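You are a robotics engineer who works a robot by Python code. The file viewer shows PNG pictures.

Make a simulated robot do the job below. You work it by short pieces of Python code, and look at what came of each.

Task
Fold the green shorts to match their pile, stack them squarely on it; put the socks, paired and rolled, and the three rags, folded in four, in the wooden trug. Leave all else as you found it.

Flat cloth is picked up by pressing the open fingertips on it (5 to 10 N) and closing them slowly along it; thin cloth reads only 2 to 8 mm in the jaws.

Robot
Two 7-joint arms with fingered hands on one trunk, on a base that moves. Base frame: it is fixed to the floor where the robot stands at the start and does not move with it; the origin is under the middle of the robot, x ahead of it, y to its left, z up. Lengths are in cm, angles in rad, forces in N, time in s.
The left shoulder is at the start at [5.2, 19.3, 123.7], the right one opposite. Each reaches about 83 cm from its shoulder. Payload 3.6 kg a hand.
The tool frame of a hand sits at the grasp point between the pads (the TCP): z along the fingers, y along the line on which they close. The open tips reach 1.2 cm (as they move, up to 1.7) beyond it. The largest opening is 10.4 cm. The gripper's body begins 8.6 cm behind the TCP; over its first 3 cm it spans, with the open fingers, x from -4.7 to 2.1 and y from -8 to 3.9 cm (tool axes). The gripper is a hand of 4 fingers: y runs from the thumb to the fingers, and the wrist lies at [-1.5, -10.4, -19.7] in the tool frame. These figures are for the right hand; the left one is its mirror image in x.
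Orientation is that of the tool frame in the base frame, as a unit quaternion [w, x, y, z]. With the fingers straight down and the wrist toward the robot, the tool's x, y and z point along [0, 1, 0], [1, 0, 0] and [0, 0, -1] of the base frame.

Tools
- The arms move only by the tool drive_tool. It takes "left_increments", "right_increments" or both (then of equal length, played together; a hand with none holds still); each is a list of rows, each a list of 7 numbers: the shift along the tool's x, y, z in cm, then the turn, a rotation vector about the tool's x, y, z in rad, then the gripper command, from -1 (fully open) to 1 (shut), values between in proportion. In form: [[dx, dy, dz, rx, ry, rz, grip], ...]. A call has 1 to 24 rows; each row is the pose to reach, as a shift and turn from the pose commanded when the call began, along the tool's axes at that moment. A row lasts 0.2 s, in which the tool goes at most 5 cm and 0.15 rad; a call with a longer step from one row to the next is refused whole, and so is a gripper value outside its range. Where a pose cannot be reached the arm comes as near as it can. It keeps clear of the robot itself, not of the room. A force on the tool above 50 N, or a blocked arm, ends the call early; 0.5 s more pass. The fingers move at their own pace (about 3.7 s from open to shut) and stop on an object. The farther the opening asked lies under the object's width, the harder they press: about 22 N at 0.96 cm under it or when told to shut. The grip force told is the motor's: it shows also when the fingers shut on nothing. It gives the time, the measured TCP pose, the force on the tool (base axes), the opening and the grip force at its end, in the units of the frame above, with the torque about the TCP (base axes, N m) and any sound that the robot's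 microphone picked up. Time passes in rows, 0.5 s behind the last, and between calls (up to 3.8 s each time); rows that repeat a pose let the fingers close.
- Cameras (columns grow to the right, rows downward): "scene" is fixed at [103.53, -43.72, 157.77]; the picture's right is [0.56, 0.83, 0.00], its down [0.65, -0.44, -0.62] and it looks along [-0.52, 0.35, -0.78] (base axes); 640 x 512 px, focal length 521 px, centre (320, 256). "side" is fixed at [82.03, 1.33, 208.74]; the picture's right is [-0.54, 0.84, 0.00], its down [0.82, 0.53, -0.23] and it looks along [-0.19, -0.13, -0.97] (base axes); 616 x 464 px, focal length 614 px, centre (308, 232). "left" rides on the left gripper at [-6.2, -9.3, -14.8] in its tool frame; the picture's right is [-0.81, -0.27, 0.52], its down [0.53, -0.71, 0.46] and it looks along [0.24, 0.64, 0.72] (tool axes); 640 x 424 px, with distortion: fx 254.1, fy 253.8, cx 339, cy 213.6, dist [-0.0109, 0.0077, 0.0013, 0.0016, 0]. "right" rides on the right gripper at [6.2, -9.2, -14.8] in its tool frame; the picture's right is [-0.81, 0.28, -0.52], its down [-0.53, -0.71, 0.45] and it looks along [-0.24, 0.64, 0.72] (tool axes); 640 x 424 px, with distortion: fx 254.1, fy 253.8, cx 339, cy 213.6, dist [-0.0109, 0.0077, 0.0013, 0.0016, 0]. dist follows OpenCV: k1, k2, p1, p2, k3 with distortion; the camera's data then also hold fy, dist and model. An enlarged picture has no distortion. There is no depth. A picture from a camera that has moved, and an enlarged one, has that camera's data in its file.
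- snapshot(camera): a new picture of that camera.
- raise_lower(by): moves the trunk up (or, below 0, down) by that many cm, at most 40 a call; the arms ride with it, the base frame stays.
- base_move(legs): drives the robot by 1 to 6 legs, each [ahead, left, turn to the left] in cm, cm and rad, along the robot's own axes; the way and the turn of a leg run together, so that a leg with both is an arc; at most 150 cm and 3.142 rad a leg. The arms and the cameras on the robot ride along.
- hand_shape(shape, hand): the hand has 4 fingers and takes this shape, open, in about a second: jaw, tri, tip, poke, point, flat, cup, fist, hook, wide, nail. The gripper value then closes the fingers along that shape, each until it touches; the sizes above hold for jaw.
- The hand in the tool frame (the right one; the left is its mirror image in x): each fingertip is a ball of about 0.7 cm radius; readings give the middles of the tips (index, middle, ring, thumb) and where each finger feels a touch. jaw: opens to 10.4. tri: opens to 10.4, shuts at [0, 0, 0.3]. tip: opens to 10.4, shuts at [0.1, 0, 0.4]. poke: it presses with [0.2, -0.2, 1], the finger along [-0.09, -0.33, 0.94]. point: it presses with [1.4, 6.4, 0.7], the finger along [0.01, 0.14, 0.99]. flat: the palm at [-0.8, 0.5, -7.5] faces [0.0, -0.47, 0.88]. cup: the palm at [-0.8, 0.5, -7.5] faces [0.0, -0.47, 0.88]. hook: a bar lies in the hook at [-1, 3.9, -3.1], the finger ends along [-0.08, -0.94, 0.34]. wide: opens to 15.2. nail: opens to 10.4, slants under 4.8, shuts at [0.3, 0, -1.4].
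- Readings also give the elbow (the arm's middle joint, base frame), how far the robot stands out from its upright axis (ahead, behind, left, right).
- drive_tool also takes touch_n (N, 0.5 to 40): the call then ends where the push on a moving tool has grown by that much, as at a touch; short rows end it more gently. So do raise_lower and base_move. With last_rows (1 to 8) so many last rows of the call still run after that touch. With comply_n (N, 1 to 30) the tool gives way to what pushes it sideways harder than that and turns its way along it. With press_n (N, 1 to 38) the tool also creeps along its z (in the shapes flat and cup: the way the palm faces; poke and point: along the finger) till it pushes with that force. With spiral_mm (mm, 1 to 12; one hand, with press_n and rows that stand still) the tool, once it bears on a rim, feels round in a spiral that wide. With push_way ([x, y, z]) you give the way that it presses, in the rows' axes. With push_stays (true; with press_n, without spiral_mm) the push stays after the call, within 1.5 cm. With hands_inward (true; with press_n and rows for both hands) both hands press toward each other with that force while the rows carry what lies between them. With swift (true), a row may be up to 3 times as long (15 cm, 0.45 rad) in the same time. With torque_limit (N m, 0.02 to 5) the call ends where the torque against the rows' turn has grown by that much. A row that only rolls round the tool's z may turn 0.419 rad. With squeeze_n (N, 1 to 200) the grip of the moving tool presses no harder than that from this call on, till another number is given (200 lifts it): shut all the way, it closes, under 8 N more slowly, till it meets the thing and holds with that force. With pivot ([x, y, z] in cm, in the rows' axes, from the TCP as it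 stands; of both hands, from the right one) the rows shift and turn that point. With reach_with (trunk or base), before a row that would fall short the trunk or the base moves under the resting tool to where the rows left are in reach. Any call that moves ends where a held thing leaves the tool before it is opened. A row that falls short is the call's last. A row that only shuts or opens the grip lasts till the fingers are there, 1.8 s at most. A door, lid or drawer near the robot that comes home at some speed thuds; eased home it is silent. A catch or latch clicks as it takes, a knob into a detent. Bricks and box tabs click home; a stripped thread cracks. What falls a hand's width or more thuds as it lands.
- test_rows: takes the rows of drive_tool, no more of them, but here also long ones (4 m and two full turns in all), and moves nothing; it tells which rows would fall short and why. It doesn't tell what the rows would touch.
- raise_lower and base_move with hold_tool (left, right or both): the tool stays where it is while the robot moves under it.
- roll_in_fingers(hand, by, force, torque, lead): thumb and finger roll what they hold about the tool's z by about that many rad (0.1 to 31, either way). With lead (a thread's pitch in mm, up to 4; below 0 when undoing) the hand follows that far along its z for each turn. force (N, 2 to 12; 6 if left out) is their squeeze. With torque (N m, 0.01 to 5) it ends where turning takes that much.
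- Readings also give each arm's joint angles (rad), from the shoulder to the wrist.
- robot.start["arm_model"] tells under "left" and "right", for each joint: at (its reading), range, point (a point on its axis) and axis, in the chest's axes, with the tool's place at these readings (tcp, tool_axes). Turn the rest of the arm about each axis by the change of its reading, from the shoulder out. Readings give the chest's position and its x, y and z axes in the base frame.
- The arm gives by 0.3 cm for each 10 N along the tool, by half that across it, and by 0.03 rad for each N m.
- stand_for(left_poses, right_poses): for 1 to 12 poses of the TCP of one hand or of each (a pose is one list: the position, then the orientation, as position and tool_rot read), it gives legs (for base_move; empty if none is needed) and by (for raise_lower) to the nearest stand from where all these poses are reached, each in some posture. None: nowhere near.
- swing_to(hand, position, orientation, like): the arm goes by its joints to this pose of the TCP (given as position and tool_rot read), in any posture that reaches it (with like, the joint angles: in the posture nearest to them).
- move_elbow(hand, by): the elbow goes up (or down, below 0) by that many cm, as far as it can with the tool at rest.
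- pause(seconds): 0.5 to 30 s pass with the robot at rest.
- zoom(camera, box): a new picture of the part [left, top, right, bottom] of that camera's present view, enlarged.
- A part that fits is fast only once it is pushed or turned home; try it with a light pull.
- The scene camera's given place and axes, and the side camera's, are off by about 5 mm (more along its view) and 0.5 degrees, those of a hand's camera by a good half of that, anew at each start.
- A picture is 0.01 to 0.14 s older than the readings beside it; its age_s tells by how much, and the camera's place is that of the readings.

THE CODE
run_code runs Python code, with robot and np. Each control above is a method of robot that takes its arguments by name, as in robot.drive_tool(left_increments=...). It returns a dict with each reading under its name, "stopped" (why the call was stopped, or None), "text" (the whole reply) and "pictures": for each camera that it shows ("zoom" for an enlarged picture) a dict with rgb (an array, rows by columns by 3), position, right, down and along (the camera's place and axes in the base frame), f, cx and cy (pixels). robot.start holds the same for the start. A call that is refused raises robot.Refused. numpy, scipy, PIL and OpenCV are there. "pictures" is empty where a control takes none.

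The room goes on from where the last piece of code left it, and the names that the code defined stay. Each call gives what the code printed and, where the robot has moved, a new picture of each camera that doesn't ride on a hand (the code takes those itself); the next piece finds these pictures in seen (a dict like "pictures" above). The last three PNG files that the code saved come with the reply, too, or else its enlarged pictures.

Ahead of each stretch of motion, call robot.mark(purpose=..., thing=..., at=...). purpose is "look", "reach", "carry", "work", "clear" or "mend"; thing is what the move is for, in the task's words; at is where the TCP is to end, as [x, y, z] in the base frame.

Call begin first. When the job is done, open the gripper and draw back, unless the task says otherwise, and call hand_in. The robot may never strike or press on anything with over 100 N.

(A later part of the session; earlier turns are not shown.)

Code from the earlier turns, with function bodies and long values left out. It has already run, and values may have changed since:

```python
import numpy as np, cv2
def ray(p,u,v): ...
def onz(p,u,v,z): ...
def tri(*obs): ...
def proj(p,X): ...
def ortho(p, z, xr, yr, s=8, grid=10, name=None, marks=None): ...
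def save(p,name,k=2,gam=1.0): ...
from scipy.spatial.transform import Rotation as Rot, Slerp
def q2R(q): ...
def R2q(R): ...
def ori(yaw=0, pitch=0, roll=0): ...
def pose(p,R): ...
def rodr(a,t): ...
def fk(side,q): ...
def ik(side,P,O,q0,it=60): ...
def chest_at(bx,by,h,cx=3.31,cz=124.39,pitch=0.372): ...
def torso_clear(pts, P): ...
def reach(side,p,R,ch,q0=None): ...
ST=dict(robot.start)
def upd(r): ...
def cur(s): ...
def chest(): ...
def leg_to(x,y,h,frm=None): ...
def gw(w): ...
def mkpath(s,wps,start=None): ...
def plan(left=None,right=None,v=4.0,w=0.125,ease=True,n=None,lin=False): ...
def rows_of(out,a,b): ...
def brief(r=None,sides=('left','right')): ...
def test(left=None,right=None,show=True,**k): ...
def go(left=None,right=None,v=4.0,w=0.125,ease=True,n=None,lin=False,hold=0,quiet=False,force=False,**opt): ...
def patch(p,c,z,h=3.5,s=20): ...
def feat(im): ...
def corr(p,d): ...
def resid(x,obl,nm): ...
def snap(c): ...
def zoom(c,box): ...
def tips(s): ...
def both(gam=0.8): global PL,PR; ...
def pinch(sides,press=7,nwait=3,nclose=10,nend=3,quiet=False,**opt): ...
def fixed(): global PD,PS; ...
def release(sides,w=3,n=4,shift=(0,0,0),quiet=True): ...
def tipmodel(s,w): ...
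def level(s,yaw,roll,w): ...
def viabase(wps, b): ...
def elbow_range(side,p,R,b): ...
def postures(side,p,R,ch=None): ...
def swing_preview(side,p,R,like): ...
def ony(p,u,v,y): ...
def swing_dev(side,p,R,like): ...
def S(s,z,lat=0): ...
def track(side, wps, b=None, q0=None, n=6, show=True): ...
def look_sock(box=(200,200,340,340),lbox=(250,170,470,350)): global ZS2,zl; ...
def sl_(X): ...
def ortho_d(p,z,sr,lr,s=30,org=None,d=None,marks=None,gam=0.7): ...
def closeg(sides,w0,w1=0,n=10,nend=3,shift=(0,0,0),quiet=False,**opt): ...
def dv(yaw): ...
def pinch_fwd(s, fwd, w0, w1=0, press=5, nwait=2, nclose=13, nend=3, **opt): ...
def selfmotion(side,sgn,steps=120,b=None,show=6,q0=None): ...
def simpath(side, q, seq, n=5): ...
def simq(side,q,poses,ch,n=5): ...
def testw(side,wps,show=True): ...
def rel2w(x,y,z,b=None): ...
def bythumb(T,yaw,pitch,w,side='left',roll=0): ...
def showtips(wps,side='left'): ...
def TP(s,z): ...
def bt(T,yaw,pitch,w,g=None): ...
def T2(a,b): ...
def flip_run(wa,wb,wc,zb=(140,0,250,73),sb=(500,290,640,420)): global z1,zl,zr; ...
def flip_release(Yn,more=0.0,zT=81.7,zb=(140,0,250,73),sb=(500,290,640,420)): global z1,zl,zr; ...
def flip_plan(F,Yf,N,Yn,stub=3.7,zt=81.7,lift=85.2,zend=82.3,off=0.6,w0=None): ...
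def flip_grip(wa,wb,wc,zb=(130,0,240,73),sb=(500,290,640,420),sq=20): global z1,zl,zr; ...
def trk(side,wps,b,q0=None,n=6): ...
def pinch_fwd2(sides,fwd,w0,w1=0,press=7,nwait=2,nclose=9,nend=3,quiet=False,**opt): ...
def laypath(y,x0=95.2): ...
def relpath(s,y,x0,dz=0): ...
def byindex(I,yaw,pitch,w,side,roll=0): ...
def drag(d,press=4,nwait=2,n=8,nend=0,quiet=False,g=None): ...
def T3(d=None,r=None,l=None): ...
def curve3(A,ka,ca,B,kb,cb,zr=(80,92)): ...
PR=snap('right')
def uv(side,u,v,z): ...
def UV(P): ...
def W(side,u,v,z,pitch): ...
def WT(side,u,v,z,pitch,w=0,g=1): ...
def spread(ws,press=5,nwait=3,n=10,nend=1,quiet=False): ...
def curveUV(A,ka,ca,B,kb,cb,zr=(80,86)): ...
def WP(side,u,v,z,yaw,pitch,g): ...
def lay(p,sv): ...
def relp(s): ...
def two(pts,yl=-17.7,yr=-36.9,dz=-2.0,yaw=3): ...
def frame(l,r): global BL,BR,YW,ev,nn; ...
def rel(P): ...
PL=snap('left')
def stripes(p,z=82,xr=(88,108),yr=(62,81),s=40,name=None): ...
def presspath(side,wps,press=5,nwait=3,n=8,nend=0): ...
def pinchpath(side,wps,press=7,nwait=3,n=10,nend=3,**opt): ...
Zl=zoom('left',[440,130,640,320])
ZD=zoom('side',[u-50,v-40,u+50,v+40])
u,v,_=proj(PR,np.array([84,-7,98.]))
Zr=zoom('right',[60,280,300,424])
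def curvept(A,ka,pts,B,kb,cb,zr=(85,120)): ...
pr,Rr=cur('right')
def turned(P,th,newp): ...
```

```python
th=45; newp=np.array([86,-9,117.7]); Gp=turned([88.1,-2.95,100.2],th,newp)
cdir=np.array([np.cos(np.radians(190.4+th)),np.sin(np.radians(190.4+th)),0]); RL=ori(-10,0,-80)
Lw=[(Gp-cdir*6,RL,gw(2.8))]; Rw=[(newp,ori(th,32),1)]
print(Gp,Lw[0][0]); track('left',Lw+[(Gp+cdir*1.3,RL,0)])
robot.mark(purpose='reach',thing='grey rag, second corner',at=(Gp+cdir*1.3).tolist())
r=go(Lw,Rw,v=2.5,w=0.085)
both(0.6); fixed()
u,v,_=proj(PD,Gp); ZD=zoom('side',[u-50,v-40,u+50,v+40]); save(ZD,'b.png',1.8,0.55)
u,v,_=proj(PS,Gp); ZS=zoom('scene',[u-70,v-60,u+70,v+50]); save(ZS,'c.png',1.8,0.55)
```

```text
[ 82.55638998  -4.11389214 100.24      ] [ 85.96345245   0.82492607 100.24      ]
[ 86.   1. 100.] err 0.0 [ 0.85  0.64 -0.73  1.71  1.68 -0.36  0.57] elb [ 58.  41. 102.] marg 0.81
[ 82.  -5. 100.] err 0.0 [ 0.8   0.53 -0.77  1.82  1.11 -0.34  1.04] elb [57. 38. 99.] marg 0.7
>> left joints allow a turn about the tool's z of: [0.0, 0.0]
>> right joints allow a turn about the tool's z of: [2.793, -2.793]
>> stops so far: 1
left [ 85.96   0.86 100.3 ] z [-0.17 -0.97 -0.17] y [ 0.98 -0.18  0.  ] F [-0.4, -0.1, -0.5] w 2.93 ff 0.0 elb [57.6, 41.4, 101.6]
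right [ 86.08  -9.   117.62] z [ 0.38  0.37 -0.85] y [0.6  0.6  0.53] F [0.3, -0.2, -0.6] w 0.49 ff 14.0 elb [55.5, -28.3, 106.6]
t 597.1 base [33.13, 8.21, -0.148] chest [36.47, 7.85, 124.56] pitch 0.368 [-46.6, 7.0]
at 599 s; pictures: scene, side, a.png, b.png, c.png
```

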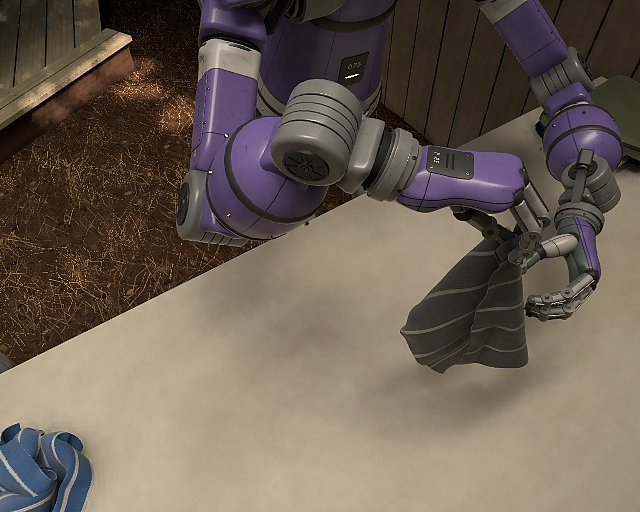

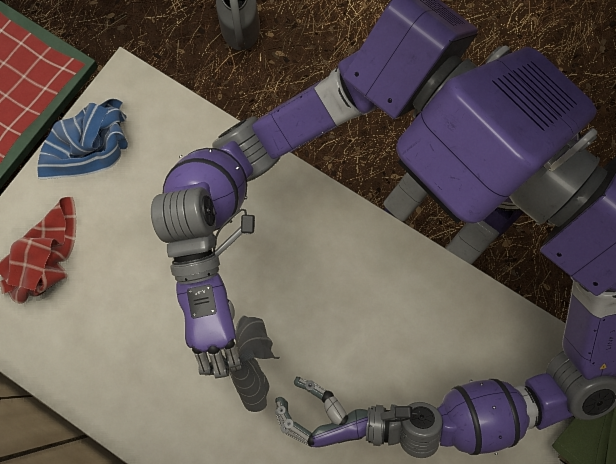

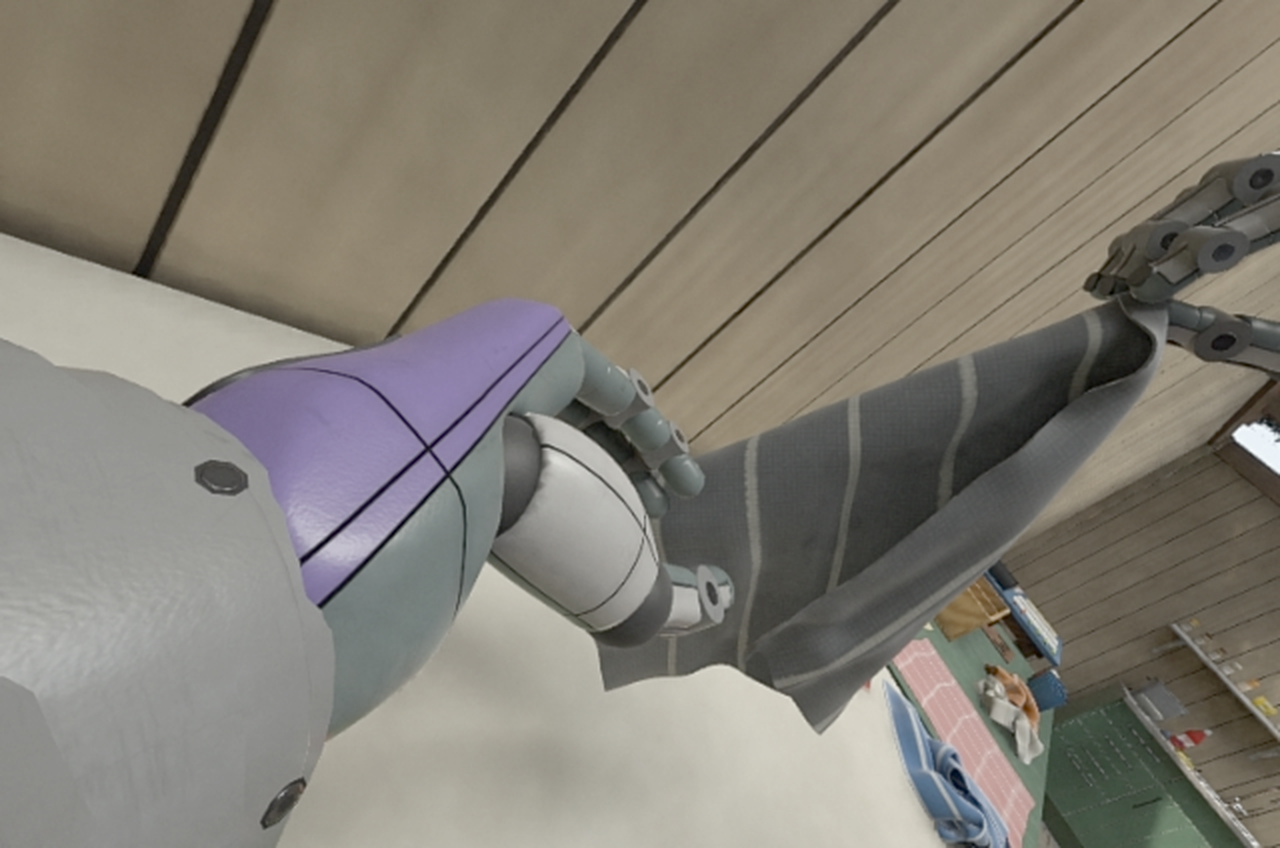

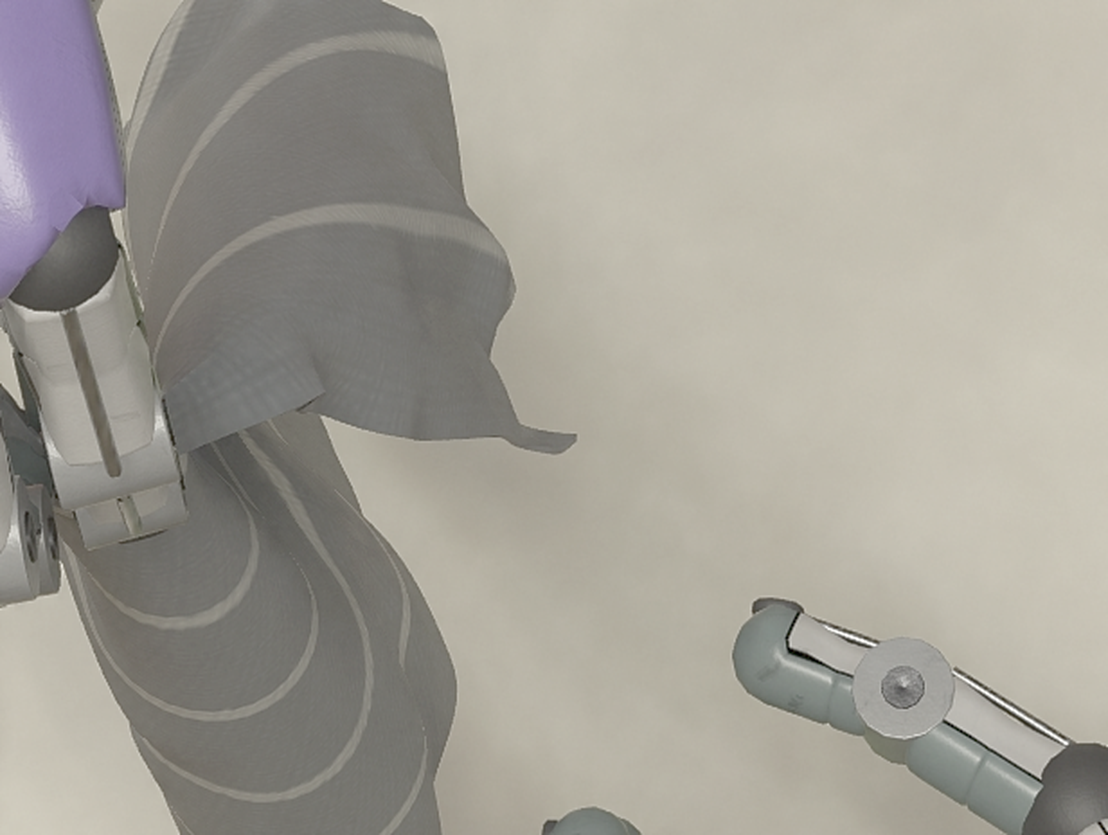

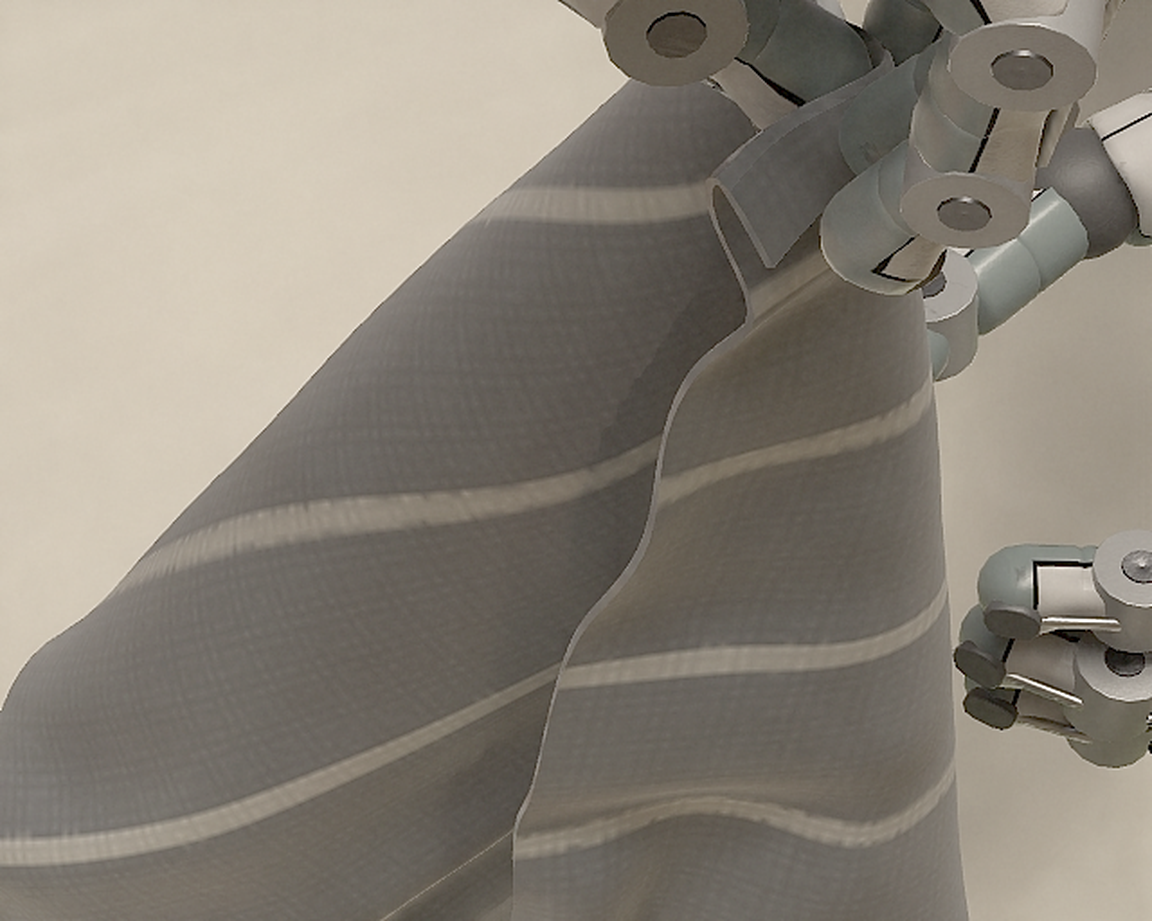

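```python
Zl=zoom('left',[350,260,470,370]); save(Zl,'a.png',1.5,0.55)
print(tri((PL,745/2,660/2),(ZD,576/1.8,437/1.8)), turned([87.97,-2.49,97.39],th,newp))
E=curvept(PL,2,[(790,622),(830,595),(870,562)],ZD,1.8,[(576,437),(560,452),(500,436),(420,440),(360,430),(310,412)])
print(Gp)
```

```text
(array([82.31, -3.82, 97.6 ]), [0.33, 0.33]) [82.13919697 -3.8805469  97.43      ]
[ 82.31  -3.68 100.24] 10.5
[ 82.39  -3.58 102.24] 7.6
[ 82.64  -3.48 104.22] 0.1
[ 82.55638998  -4.11389214 100.24      ]
at 599 s; pictures: a.png
```

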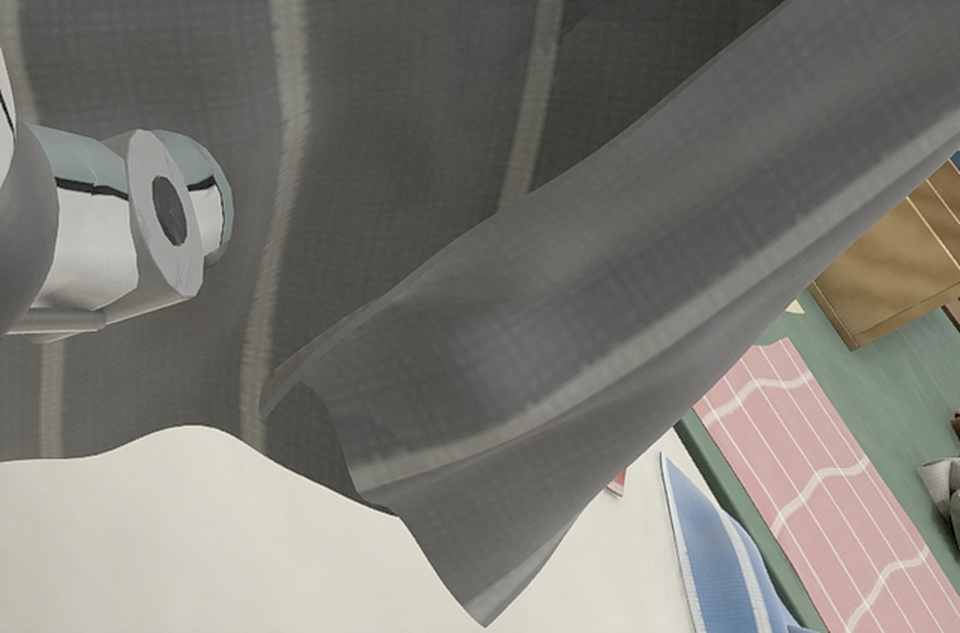

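```python
Gp=np.array([82.45,-3.95,100.25]); T=Gp+cdir*1.3
r=go([(T,RL,gw(2.8))],v=1.5)
fixed(); PL=snap('left'); save(PL,'a.png',2,0.6)
u,v,_=proj(PD,Gp); ZD=zoom('side',[u-50,v-40,u+50,v+40]); save(ZD,'b.png',1.8,0.55)
```

```text
>> left joints allow a turn about the tool's z of: [0.0, -2.793]
>> stops so far: 1
left [ 81.75  -4.96 100.2 ] z [-0.17 -0.97 -0.17] y [ 0.98 -0.17 -0.  ] F [-0.4, 0.1, -0.8] w 2.93 ff 0.1 elb [56.9, 38.8, 99.6]
t 600.8 base [33.13, 8.21, -0.148] chest [36.48, 7.84, 124.56] pitch 0.368 [-46.6, 7.0]
at 601 s; pictures: scene, side, a.png, b.png
```

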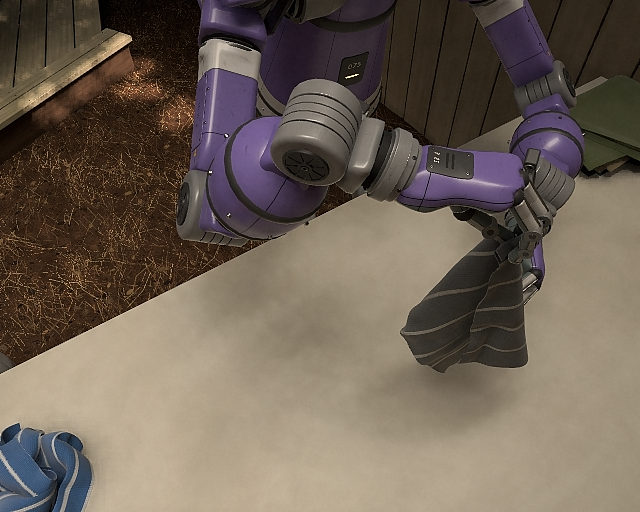

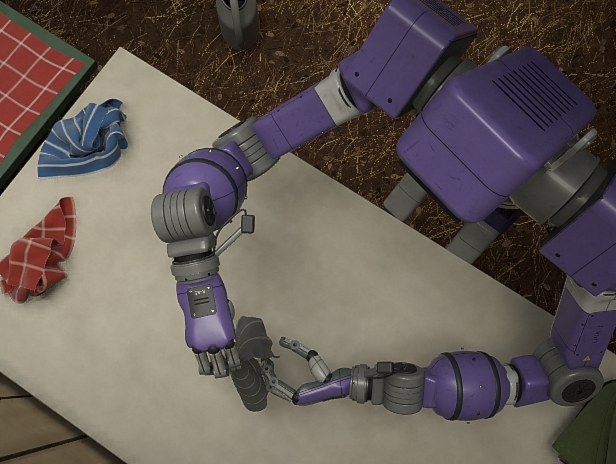

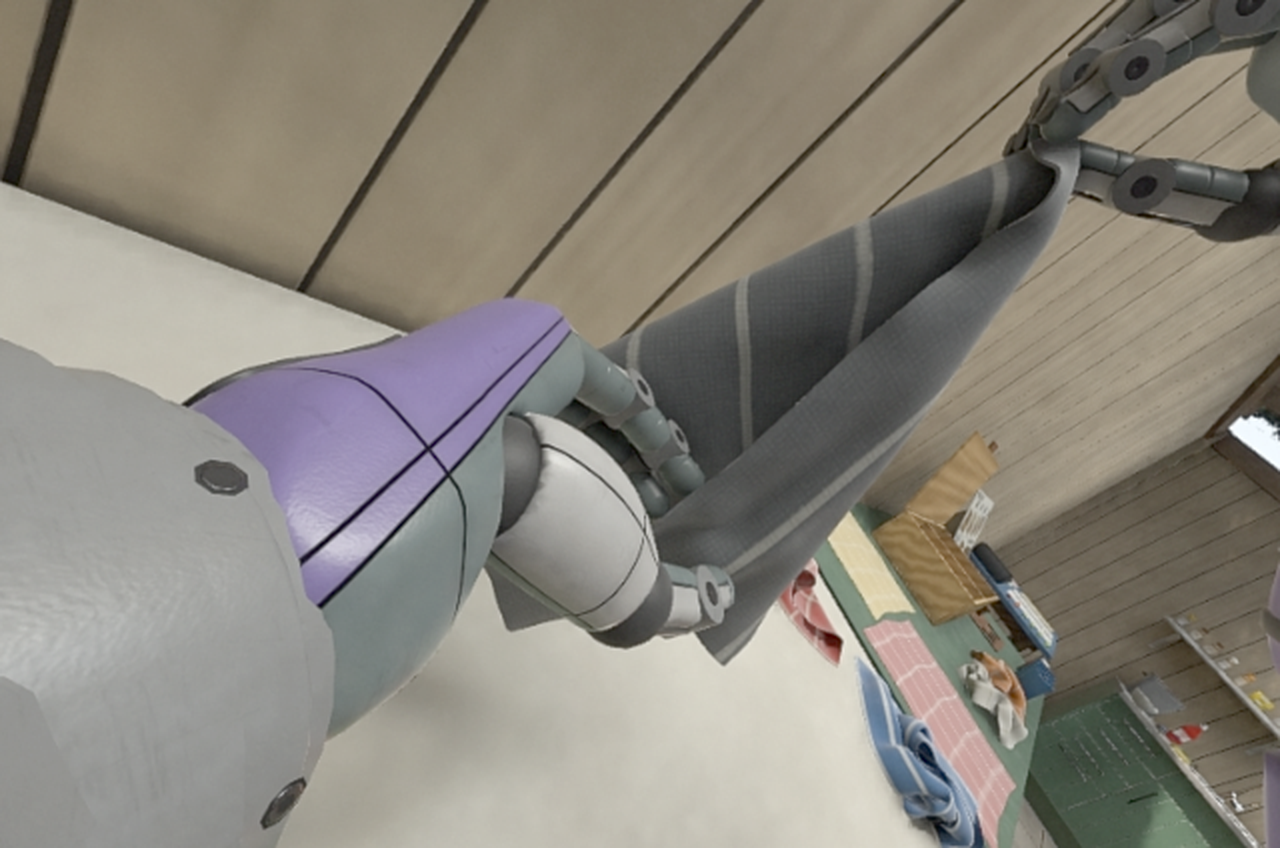

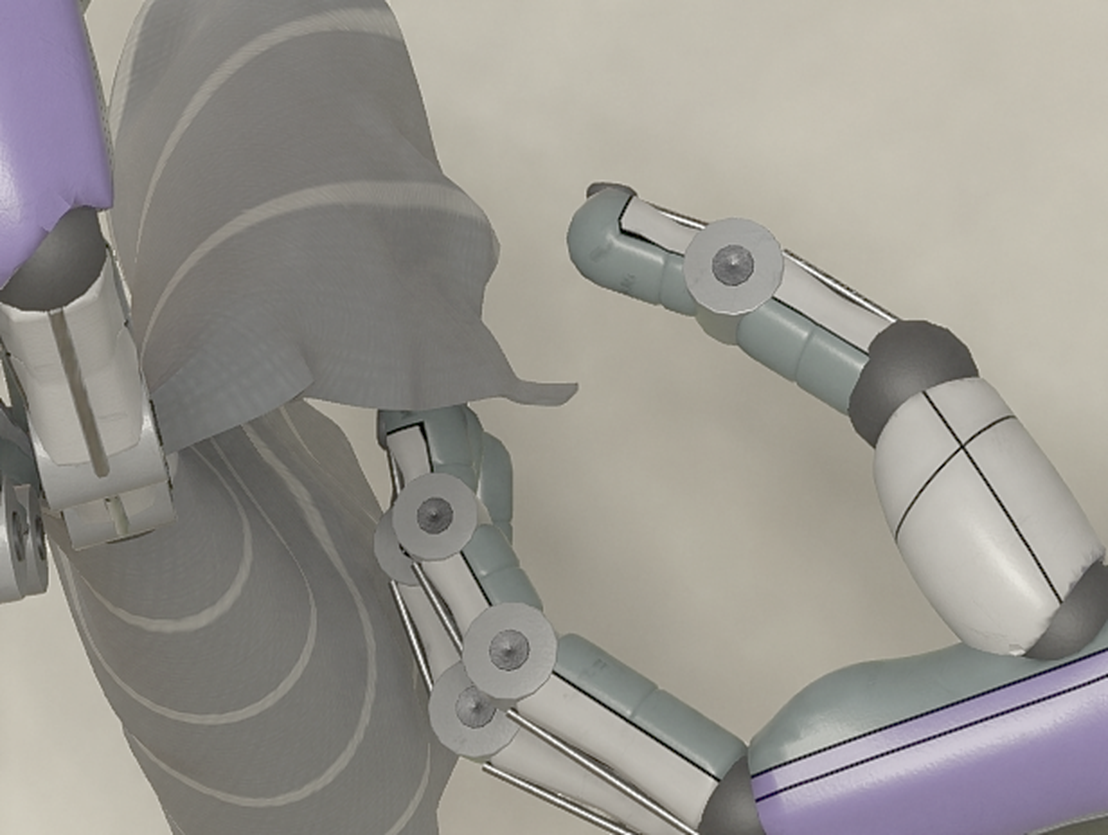

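```python
r=closeg(['left'],2.8,0,n=7,nend=3,shift=tuple(cdir*0.4))
print(ST['left_fingertips'])
PL=snap('left'); save(PL,'a.png',2,0.6)
pl,Rl=cur('left'); pr,Rr=cur('right'); print(np.linalg.norm(pl-pr))
for s in ('left','right'): pass
Lw=[(np.array([84,2,103.]),ori(-8,3,-55),1),(np.array([86,8,107.]),ori(-4,5,-25),1),(np.array([88,9.5,108.]),ori(0,5,0),1)]
Rw=[(np.array([86.5,-9.5,116]),ori(30,24),1),(np.array([87.5,-9.8,112.]),ori(14,14),1),(np.array([88,-9.8,108.]),ori(0,5),1)]
for a,b in zip(Lw,Rw): print(np.linalg.norm(a[0]-b[0]))
track('left',Lw); track('right',Rw); test(Lw,Rw)
```

```text
>> left_mean force: [-0.47, -0.06, -0.54]
>> right_mean force: [0.18, -0.22, -0.6]
>> left joints allow a turn about the tool's z of: [0.0, -2.793]
>> stops so far: 1
left [ 81.49  -5.32 100.19] z [-0.17 -0.97 -0.17] y [ 0.98 -0.18  0.  ] F [-0.6, -0.1, -0.5] w 0.58 ff 11.5 elb [56.7, 38.4, 99.3]
t 605.3 base [33.13, 8.21, -0.148] chest [36.47, 7.84, 124.56] pitch 0.368 [-46.6, 7.0]
[[-0.5, 0.87, 0.29], [1.21, 0.61, 0.24], [2.66, 0.46, 0.0], [0.02, -0.55, 0.08]]
18.391098390253916
17.53567791675018
18.549663069716388
19.3
[ 84.   2. 103.] err 0.0 [ 0.93  0.69 -0.67  2.03  0.85 -0.82  1.22] elb [ 59.  42. 104.] marg 0.48
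[ 86.   8. 107.] err 0.0 [ 1.27  0.71 -0.77  2.12  0.75 -1.41  1.24] elb [ 65.  42. 110.] marg 0.4
[ 88.  10. 108.] err 0.0 [ 1.55  0.54 -0.99  1.97  0.62 -1.82  1.16] elb [ 69.  36. 115.] marg 0.19
[ 86. -10. 116.] err 0.0 [ 1.21  0.48 -0.29  1.98  0.94 -1.46  0.07] elb [ 56. -28. 107.] marg 0.54
[ 88. -10. 112.] err 0.0 [ 1.25  0.43 -0.44  1.96  0.67 -1.62  0.33] elb [ 57. -27. 108.] marg 0.39
[ 88. -10. 108.] err 0.0 [ 1.27  0.36 -0.54  1.86  0.49 -1.76  0.52] elb [ 59. -25. 107.] marg 0.25
N 13 | every row is in reach
at 606 s; pictures: scene, side, a.png
```

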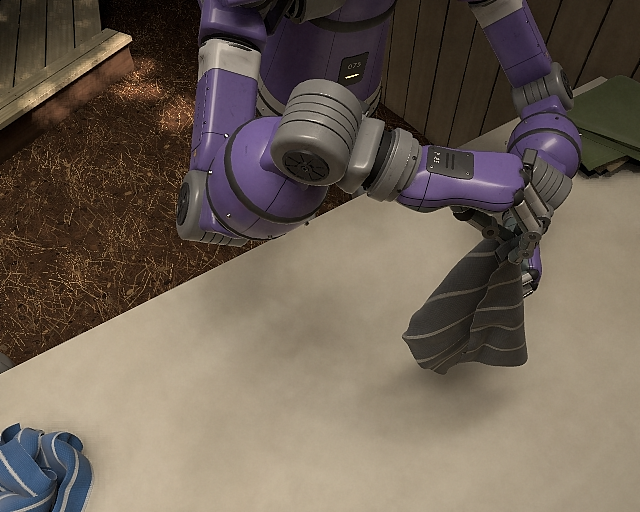

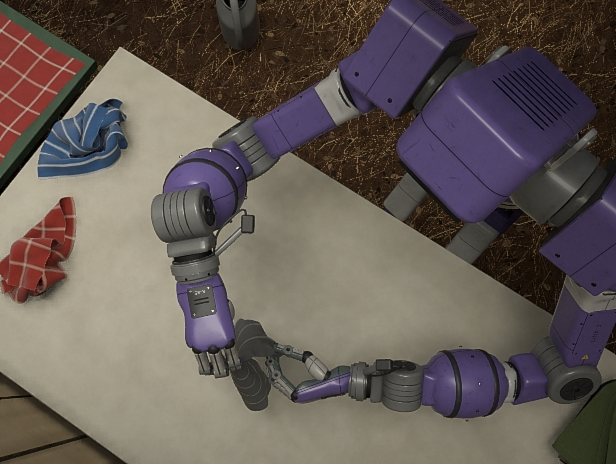

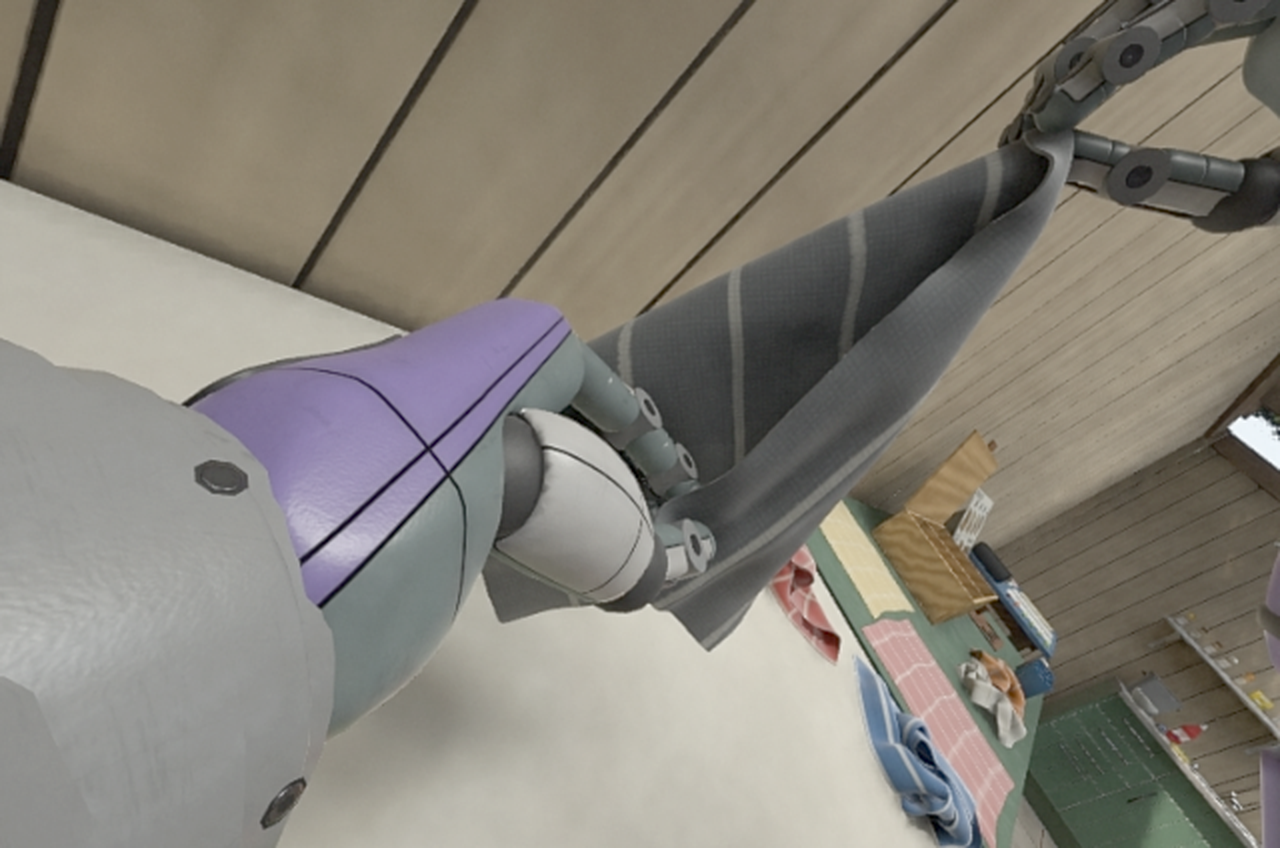

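```python
Lw=[(np.array([85,2,103.]),ori(-8,3,-55),1),(np.array([89.5,8,107.]),ori(-4,7,-25),1),(np.array([94,9.6,108.]),ori(0,12,0),1)]
Rw=[(np.array([87.5,-9.5,116]),ori(30,24),1),(np.array([91,-9.8,112.]),ori(14,17),1),(np.array([94,-9.8,108.]),ori(0,12),1)]
robot.mark(purpose='work',thing='grey rag, spread between the hands',at=[94,9.6,108])
r=go(Lw,Rw,v=2.5,w=0.11)
both(0.6); fixed()
u,v,_=proj(PS,np.array([94,0,96.])); ZS=zoom('scene',[u-130,v-120,min(640,u+130),min(512,v+110)]); save(ZS,'c.png',2,0.6)
```

```text
>> left joints allow a turn about the tool's z of: [2.618, -2.269]
>> right joints allow a turn about the tool's z of: [1.047, -1.92]
>> stops so far: 1
left [ 93.99   9.5  108.03] z [ 0.21  0.   -0.98] y [0.98 0.   0.21] F [-0.1, 0.8, -0.4] w 0.58 ff 12.1 elb [69.6, 35.9, 114.4]
right [ 93.98  -9.78 108.05] z [ 0.21 -0.   -0.98] y [0.98 0.01 0.21] F [0.3, 0.1, -0.3] w 0.49 ff 14.0 elb [59.8, -22.9, 107.6]
t 609.5 base [33.13, 8.21, -0.148] chest [36.49, 7.84, 124.54] pitch 0.369 [-46.6, 7.0]
at 611 s; pictures: scene, side, a.png, b.png, c.png
```

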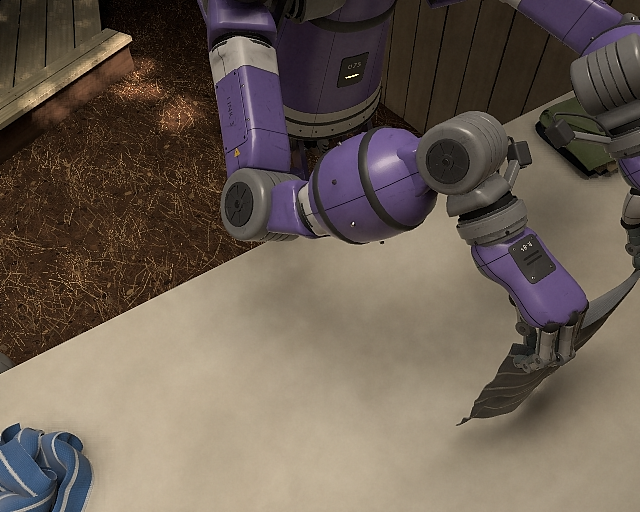

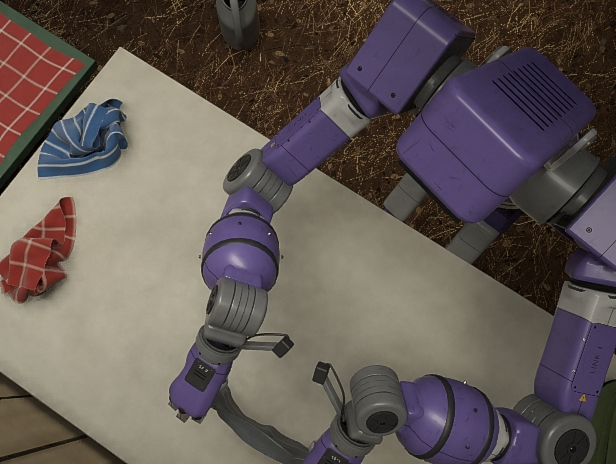

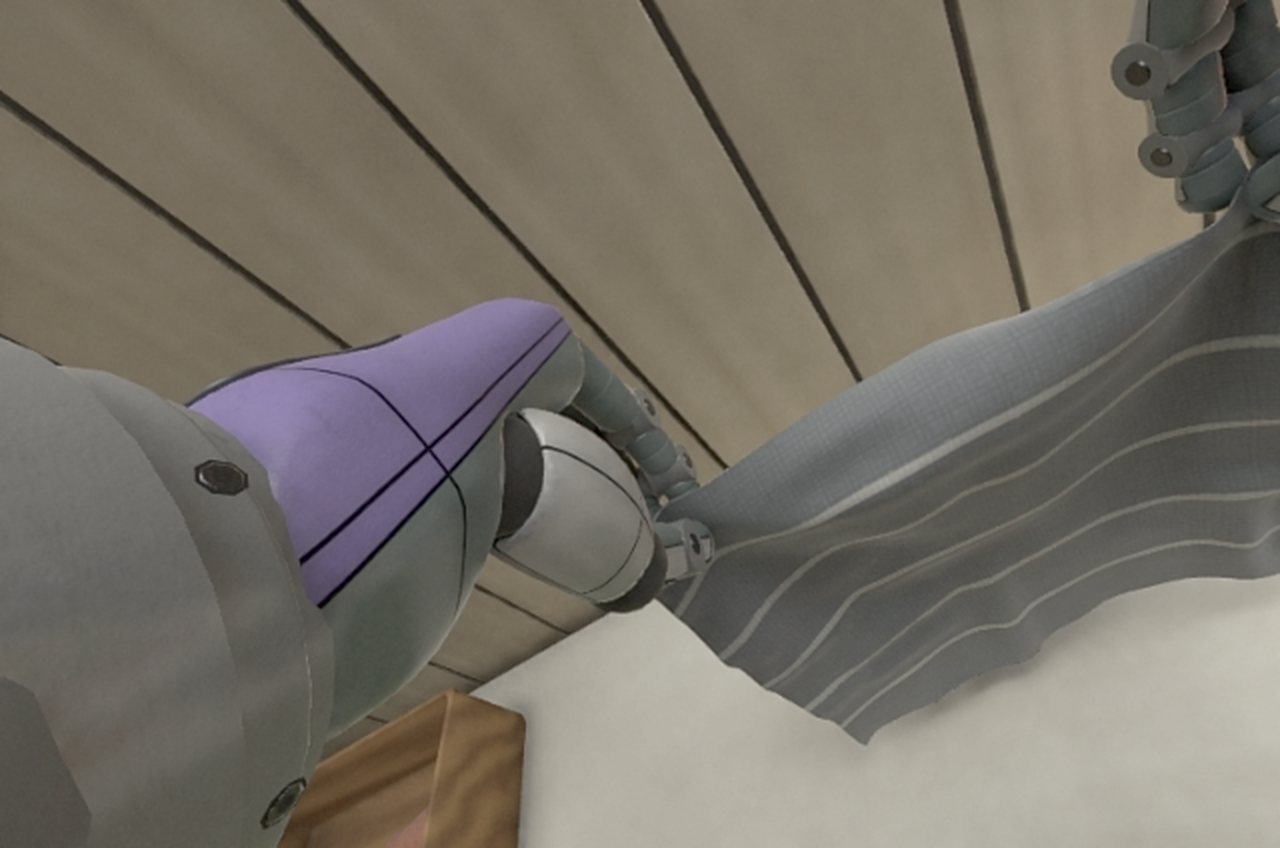

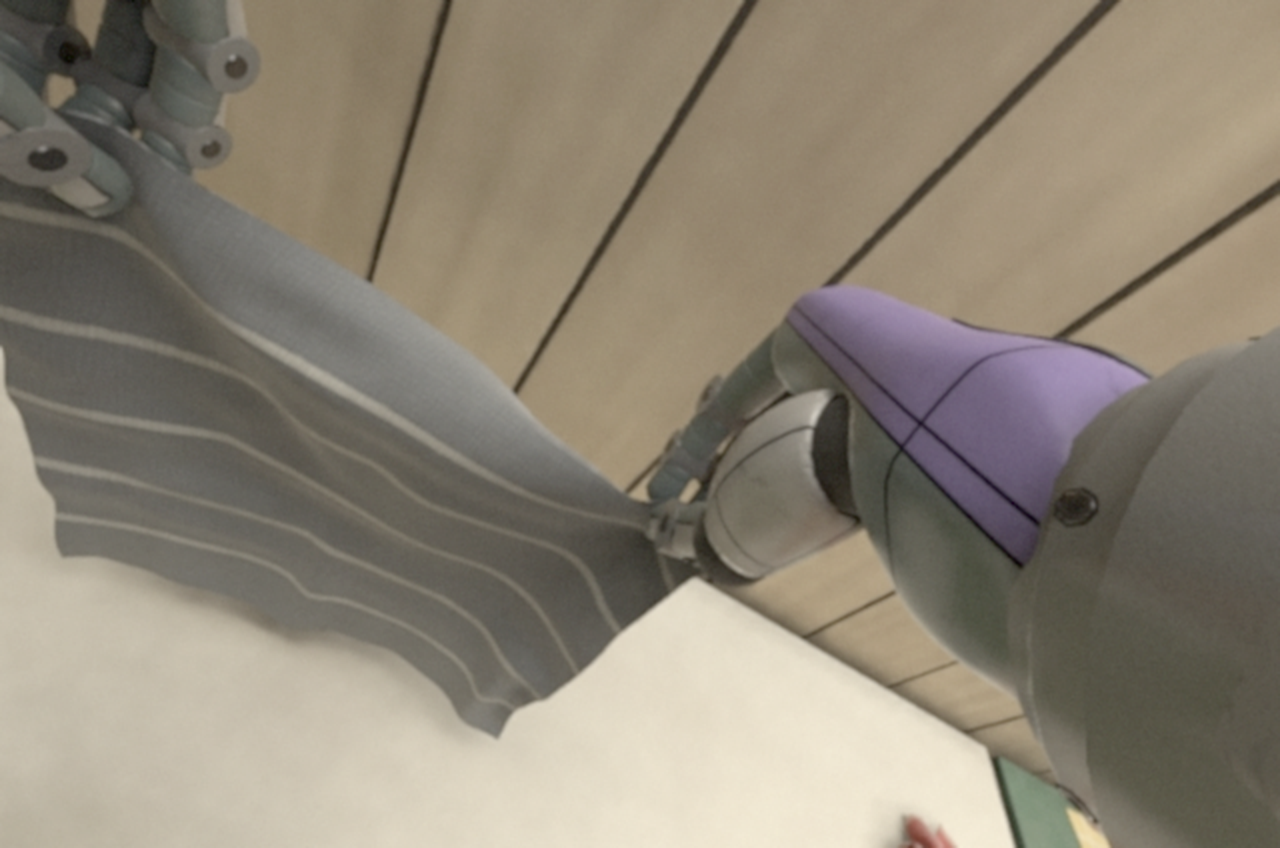

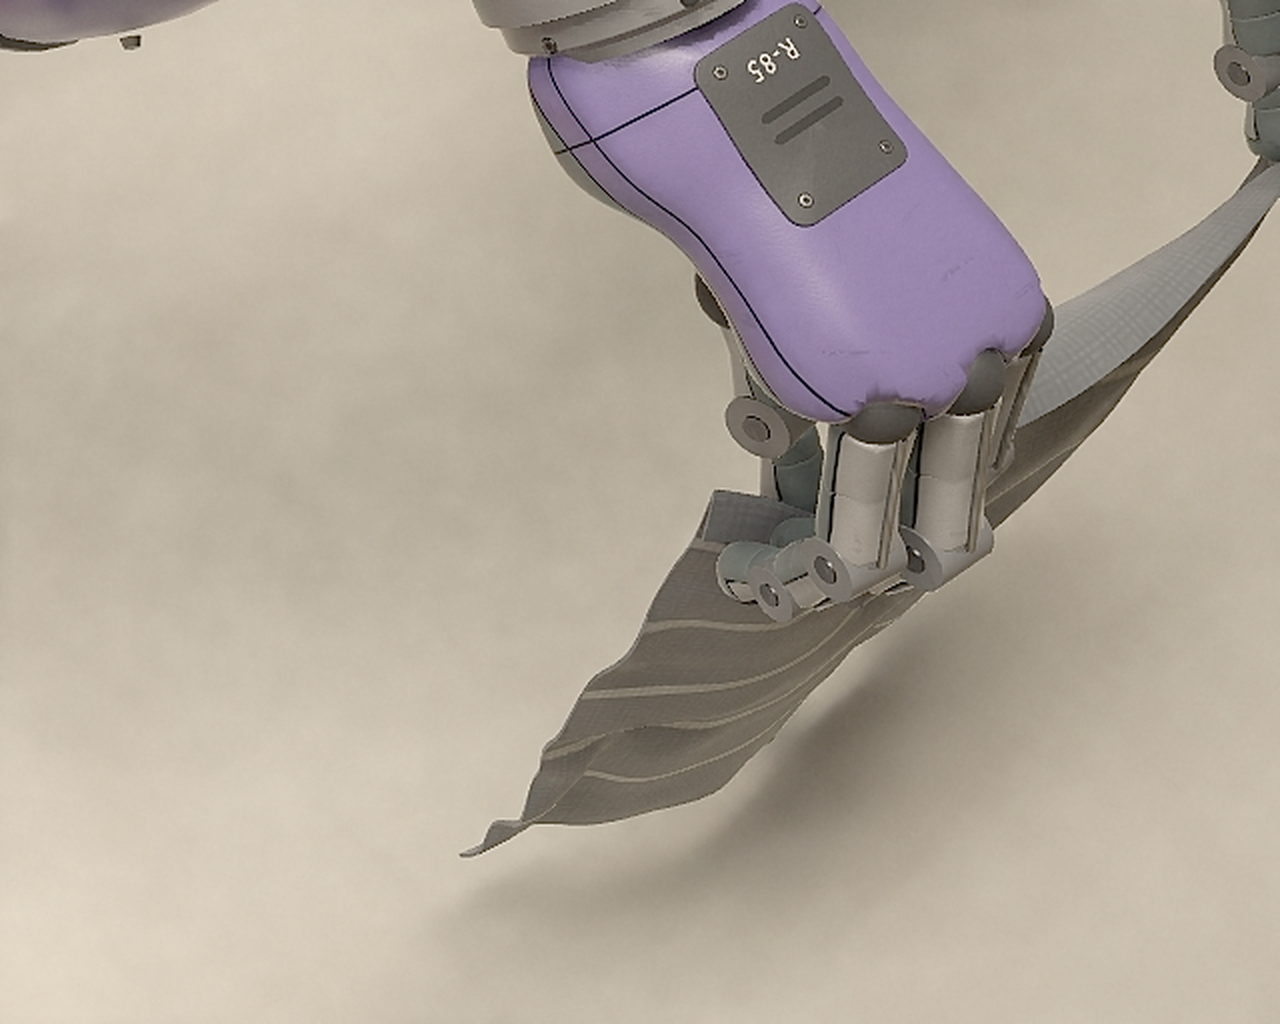

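```python
print('R',tri((PR,497/2,738/2),(ZS,462/2,855/2)))
print('L',tri((PL,866/2,745/2),(PR,62/2,556/2)))
print('mid',tri((PL,1030/2,660/2),(PR,300/2,628/2)))
print('s5 kink',tri((PL,1012/2,625/2),(PR,305/2,594/2)))
print(ST['left_mean force'] if 'left_mean force' in ST else '')
```

```text
R (array([ 92.26, -12.65,  85.1 ]), [0.3, 0.3])
L (array([92.87, 12.16, 83.97]), [0.25, 0.25])
mid (array([94.53,  1.05, 82.07]), [0.07, 0.07])
s5 kink (array([93.98,  1.14, 88.79]), [0.1, 0.1])
[-0.47, -0.06, -0.54]
at 611 s; pictures: none, as the robot has not moved
```

```python
def twoxz(pts,yl=9.7,yr=-9.9,yaw=0):
    return [(np.array([x,yl,z]),ori(yaw,p),1) for x,z,p in pts],[(np.array([x,yr,z]),ori(yaw,p),1) for x,z,p in pts]
Lw,Rw=twoxz([(95.5,106.2,12),(92.5,104.7,12),(87.5,102.8,12),(83.5,100.3,11),(80.5,96.5,9)])
robot.mark(purpose='work',thing='grey rag, first fold',at=[78,9.7,89])
r=go(Lw,Rw,v=2.0)
both(0.6); fixed()
u,v,_=proj(PS,np.array([88,0,82.])); ZS=zoom('scene',[u-110,v-100,min(640,u+110),min(512,v+90)]); save(ZS,'c.png',2,0.6)
```

```text
>> left joints allow a turn about the tool's z of: [4.538, -0.349]
>> right joints allow a turn about the tool's z of: [1.047, -4.014]
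>> stops so far: 1
left [80.42  9.8  96.52] z [ 0.15  0.   -0.99] y [0.99 0.   0.15] F [0.3, 0.4, -0.2] w 0.58 ff 12.0 elb [64.6, 39.3, 107.4]
right [80.51 -9.84 96.43] z [ 0.16  0.   -0.99] y [0.99 0.   0.16] F [0.6, 0.2, -0.1] w 0.49 ff 13.7 elb [47.6, -26.6, 99.4]
t 613.5 base [33.13, 8.21, -0.148] chest [36.44, 7.85, 124.64] pitch 0.366 [-46.6, 7.0]
at 614 s; pictures: scene, side, a.png, b.png, c.png
```

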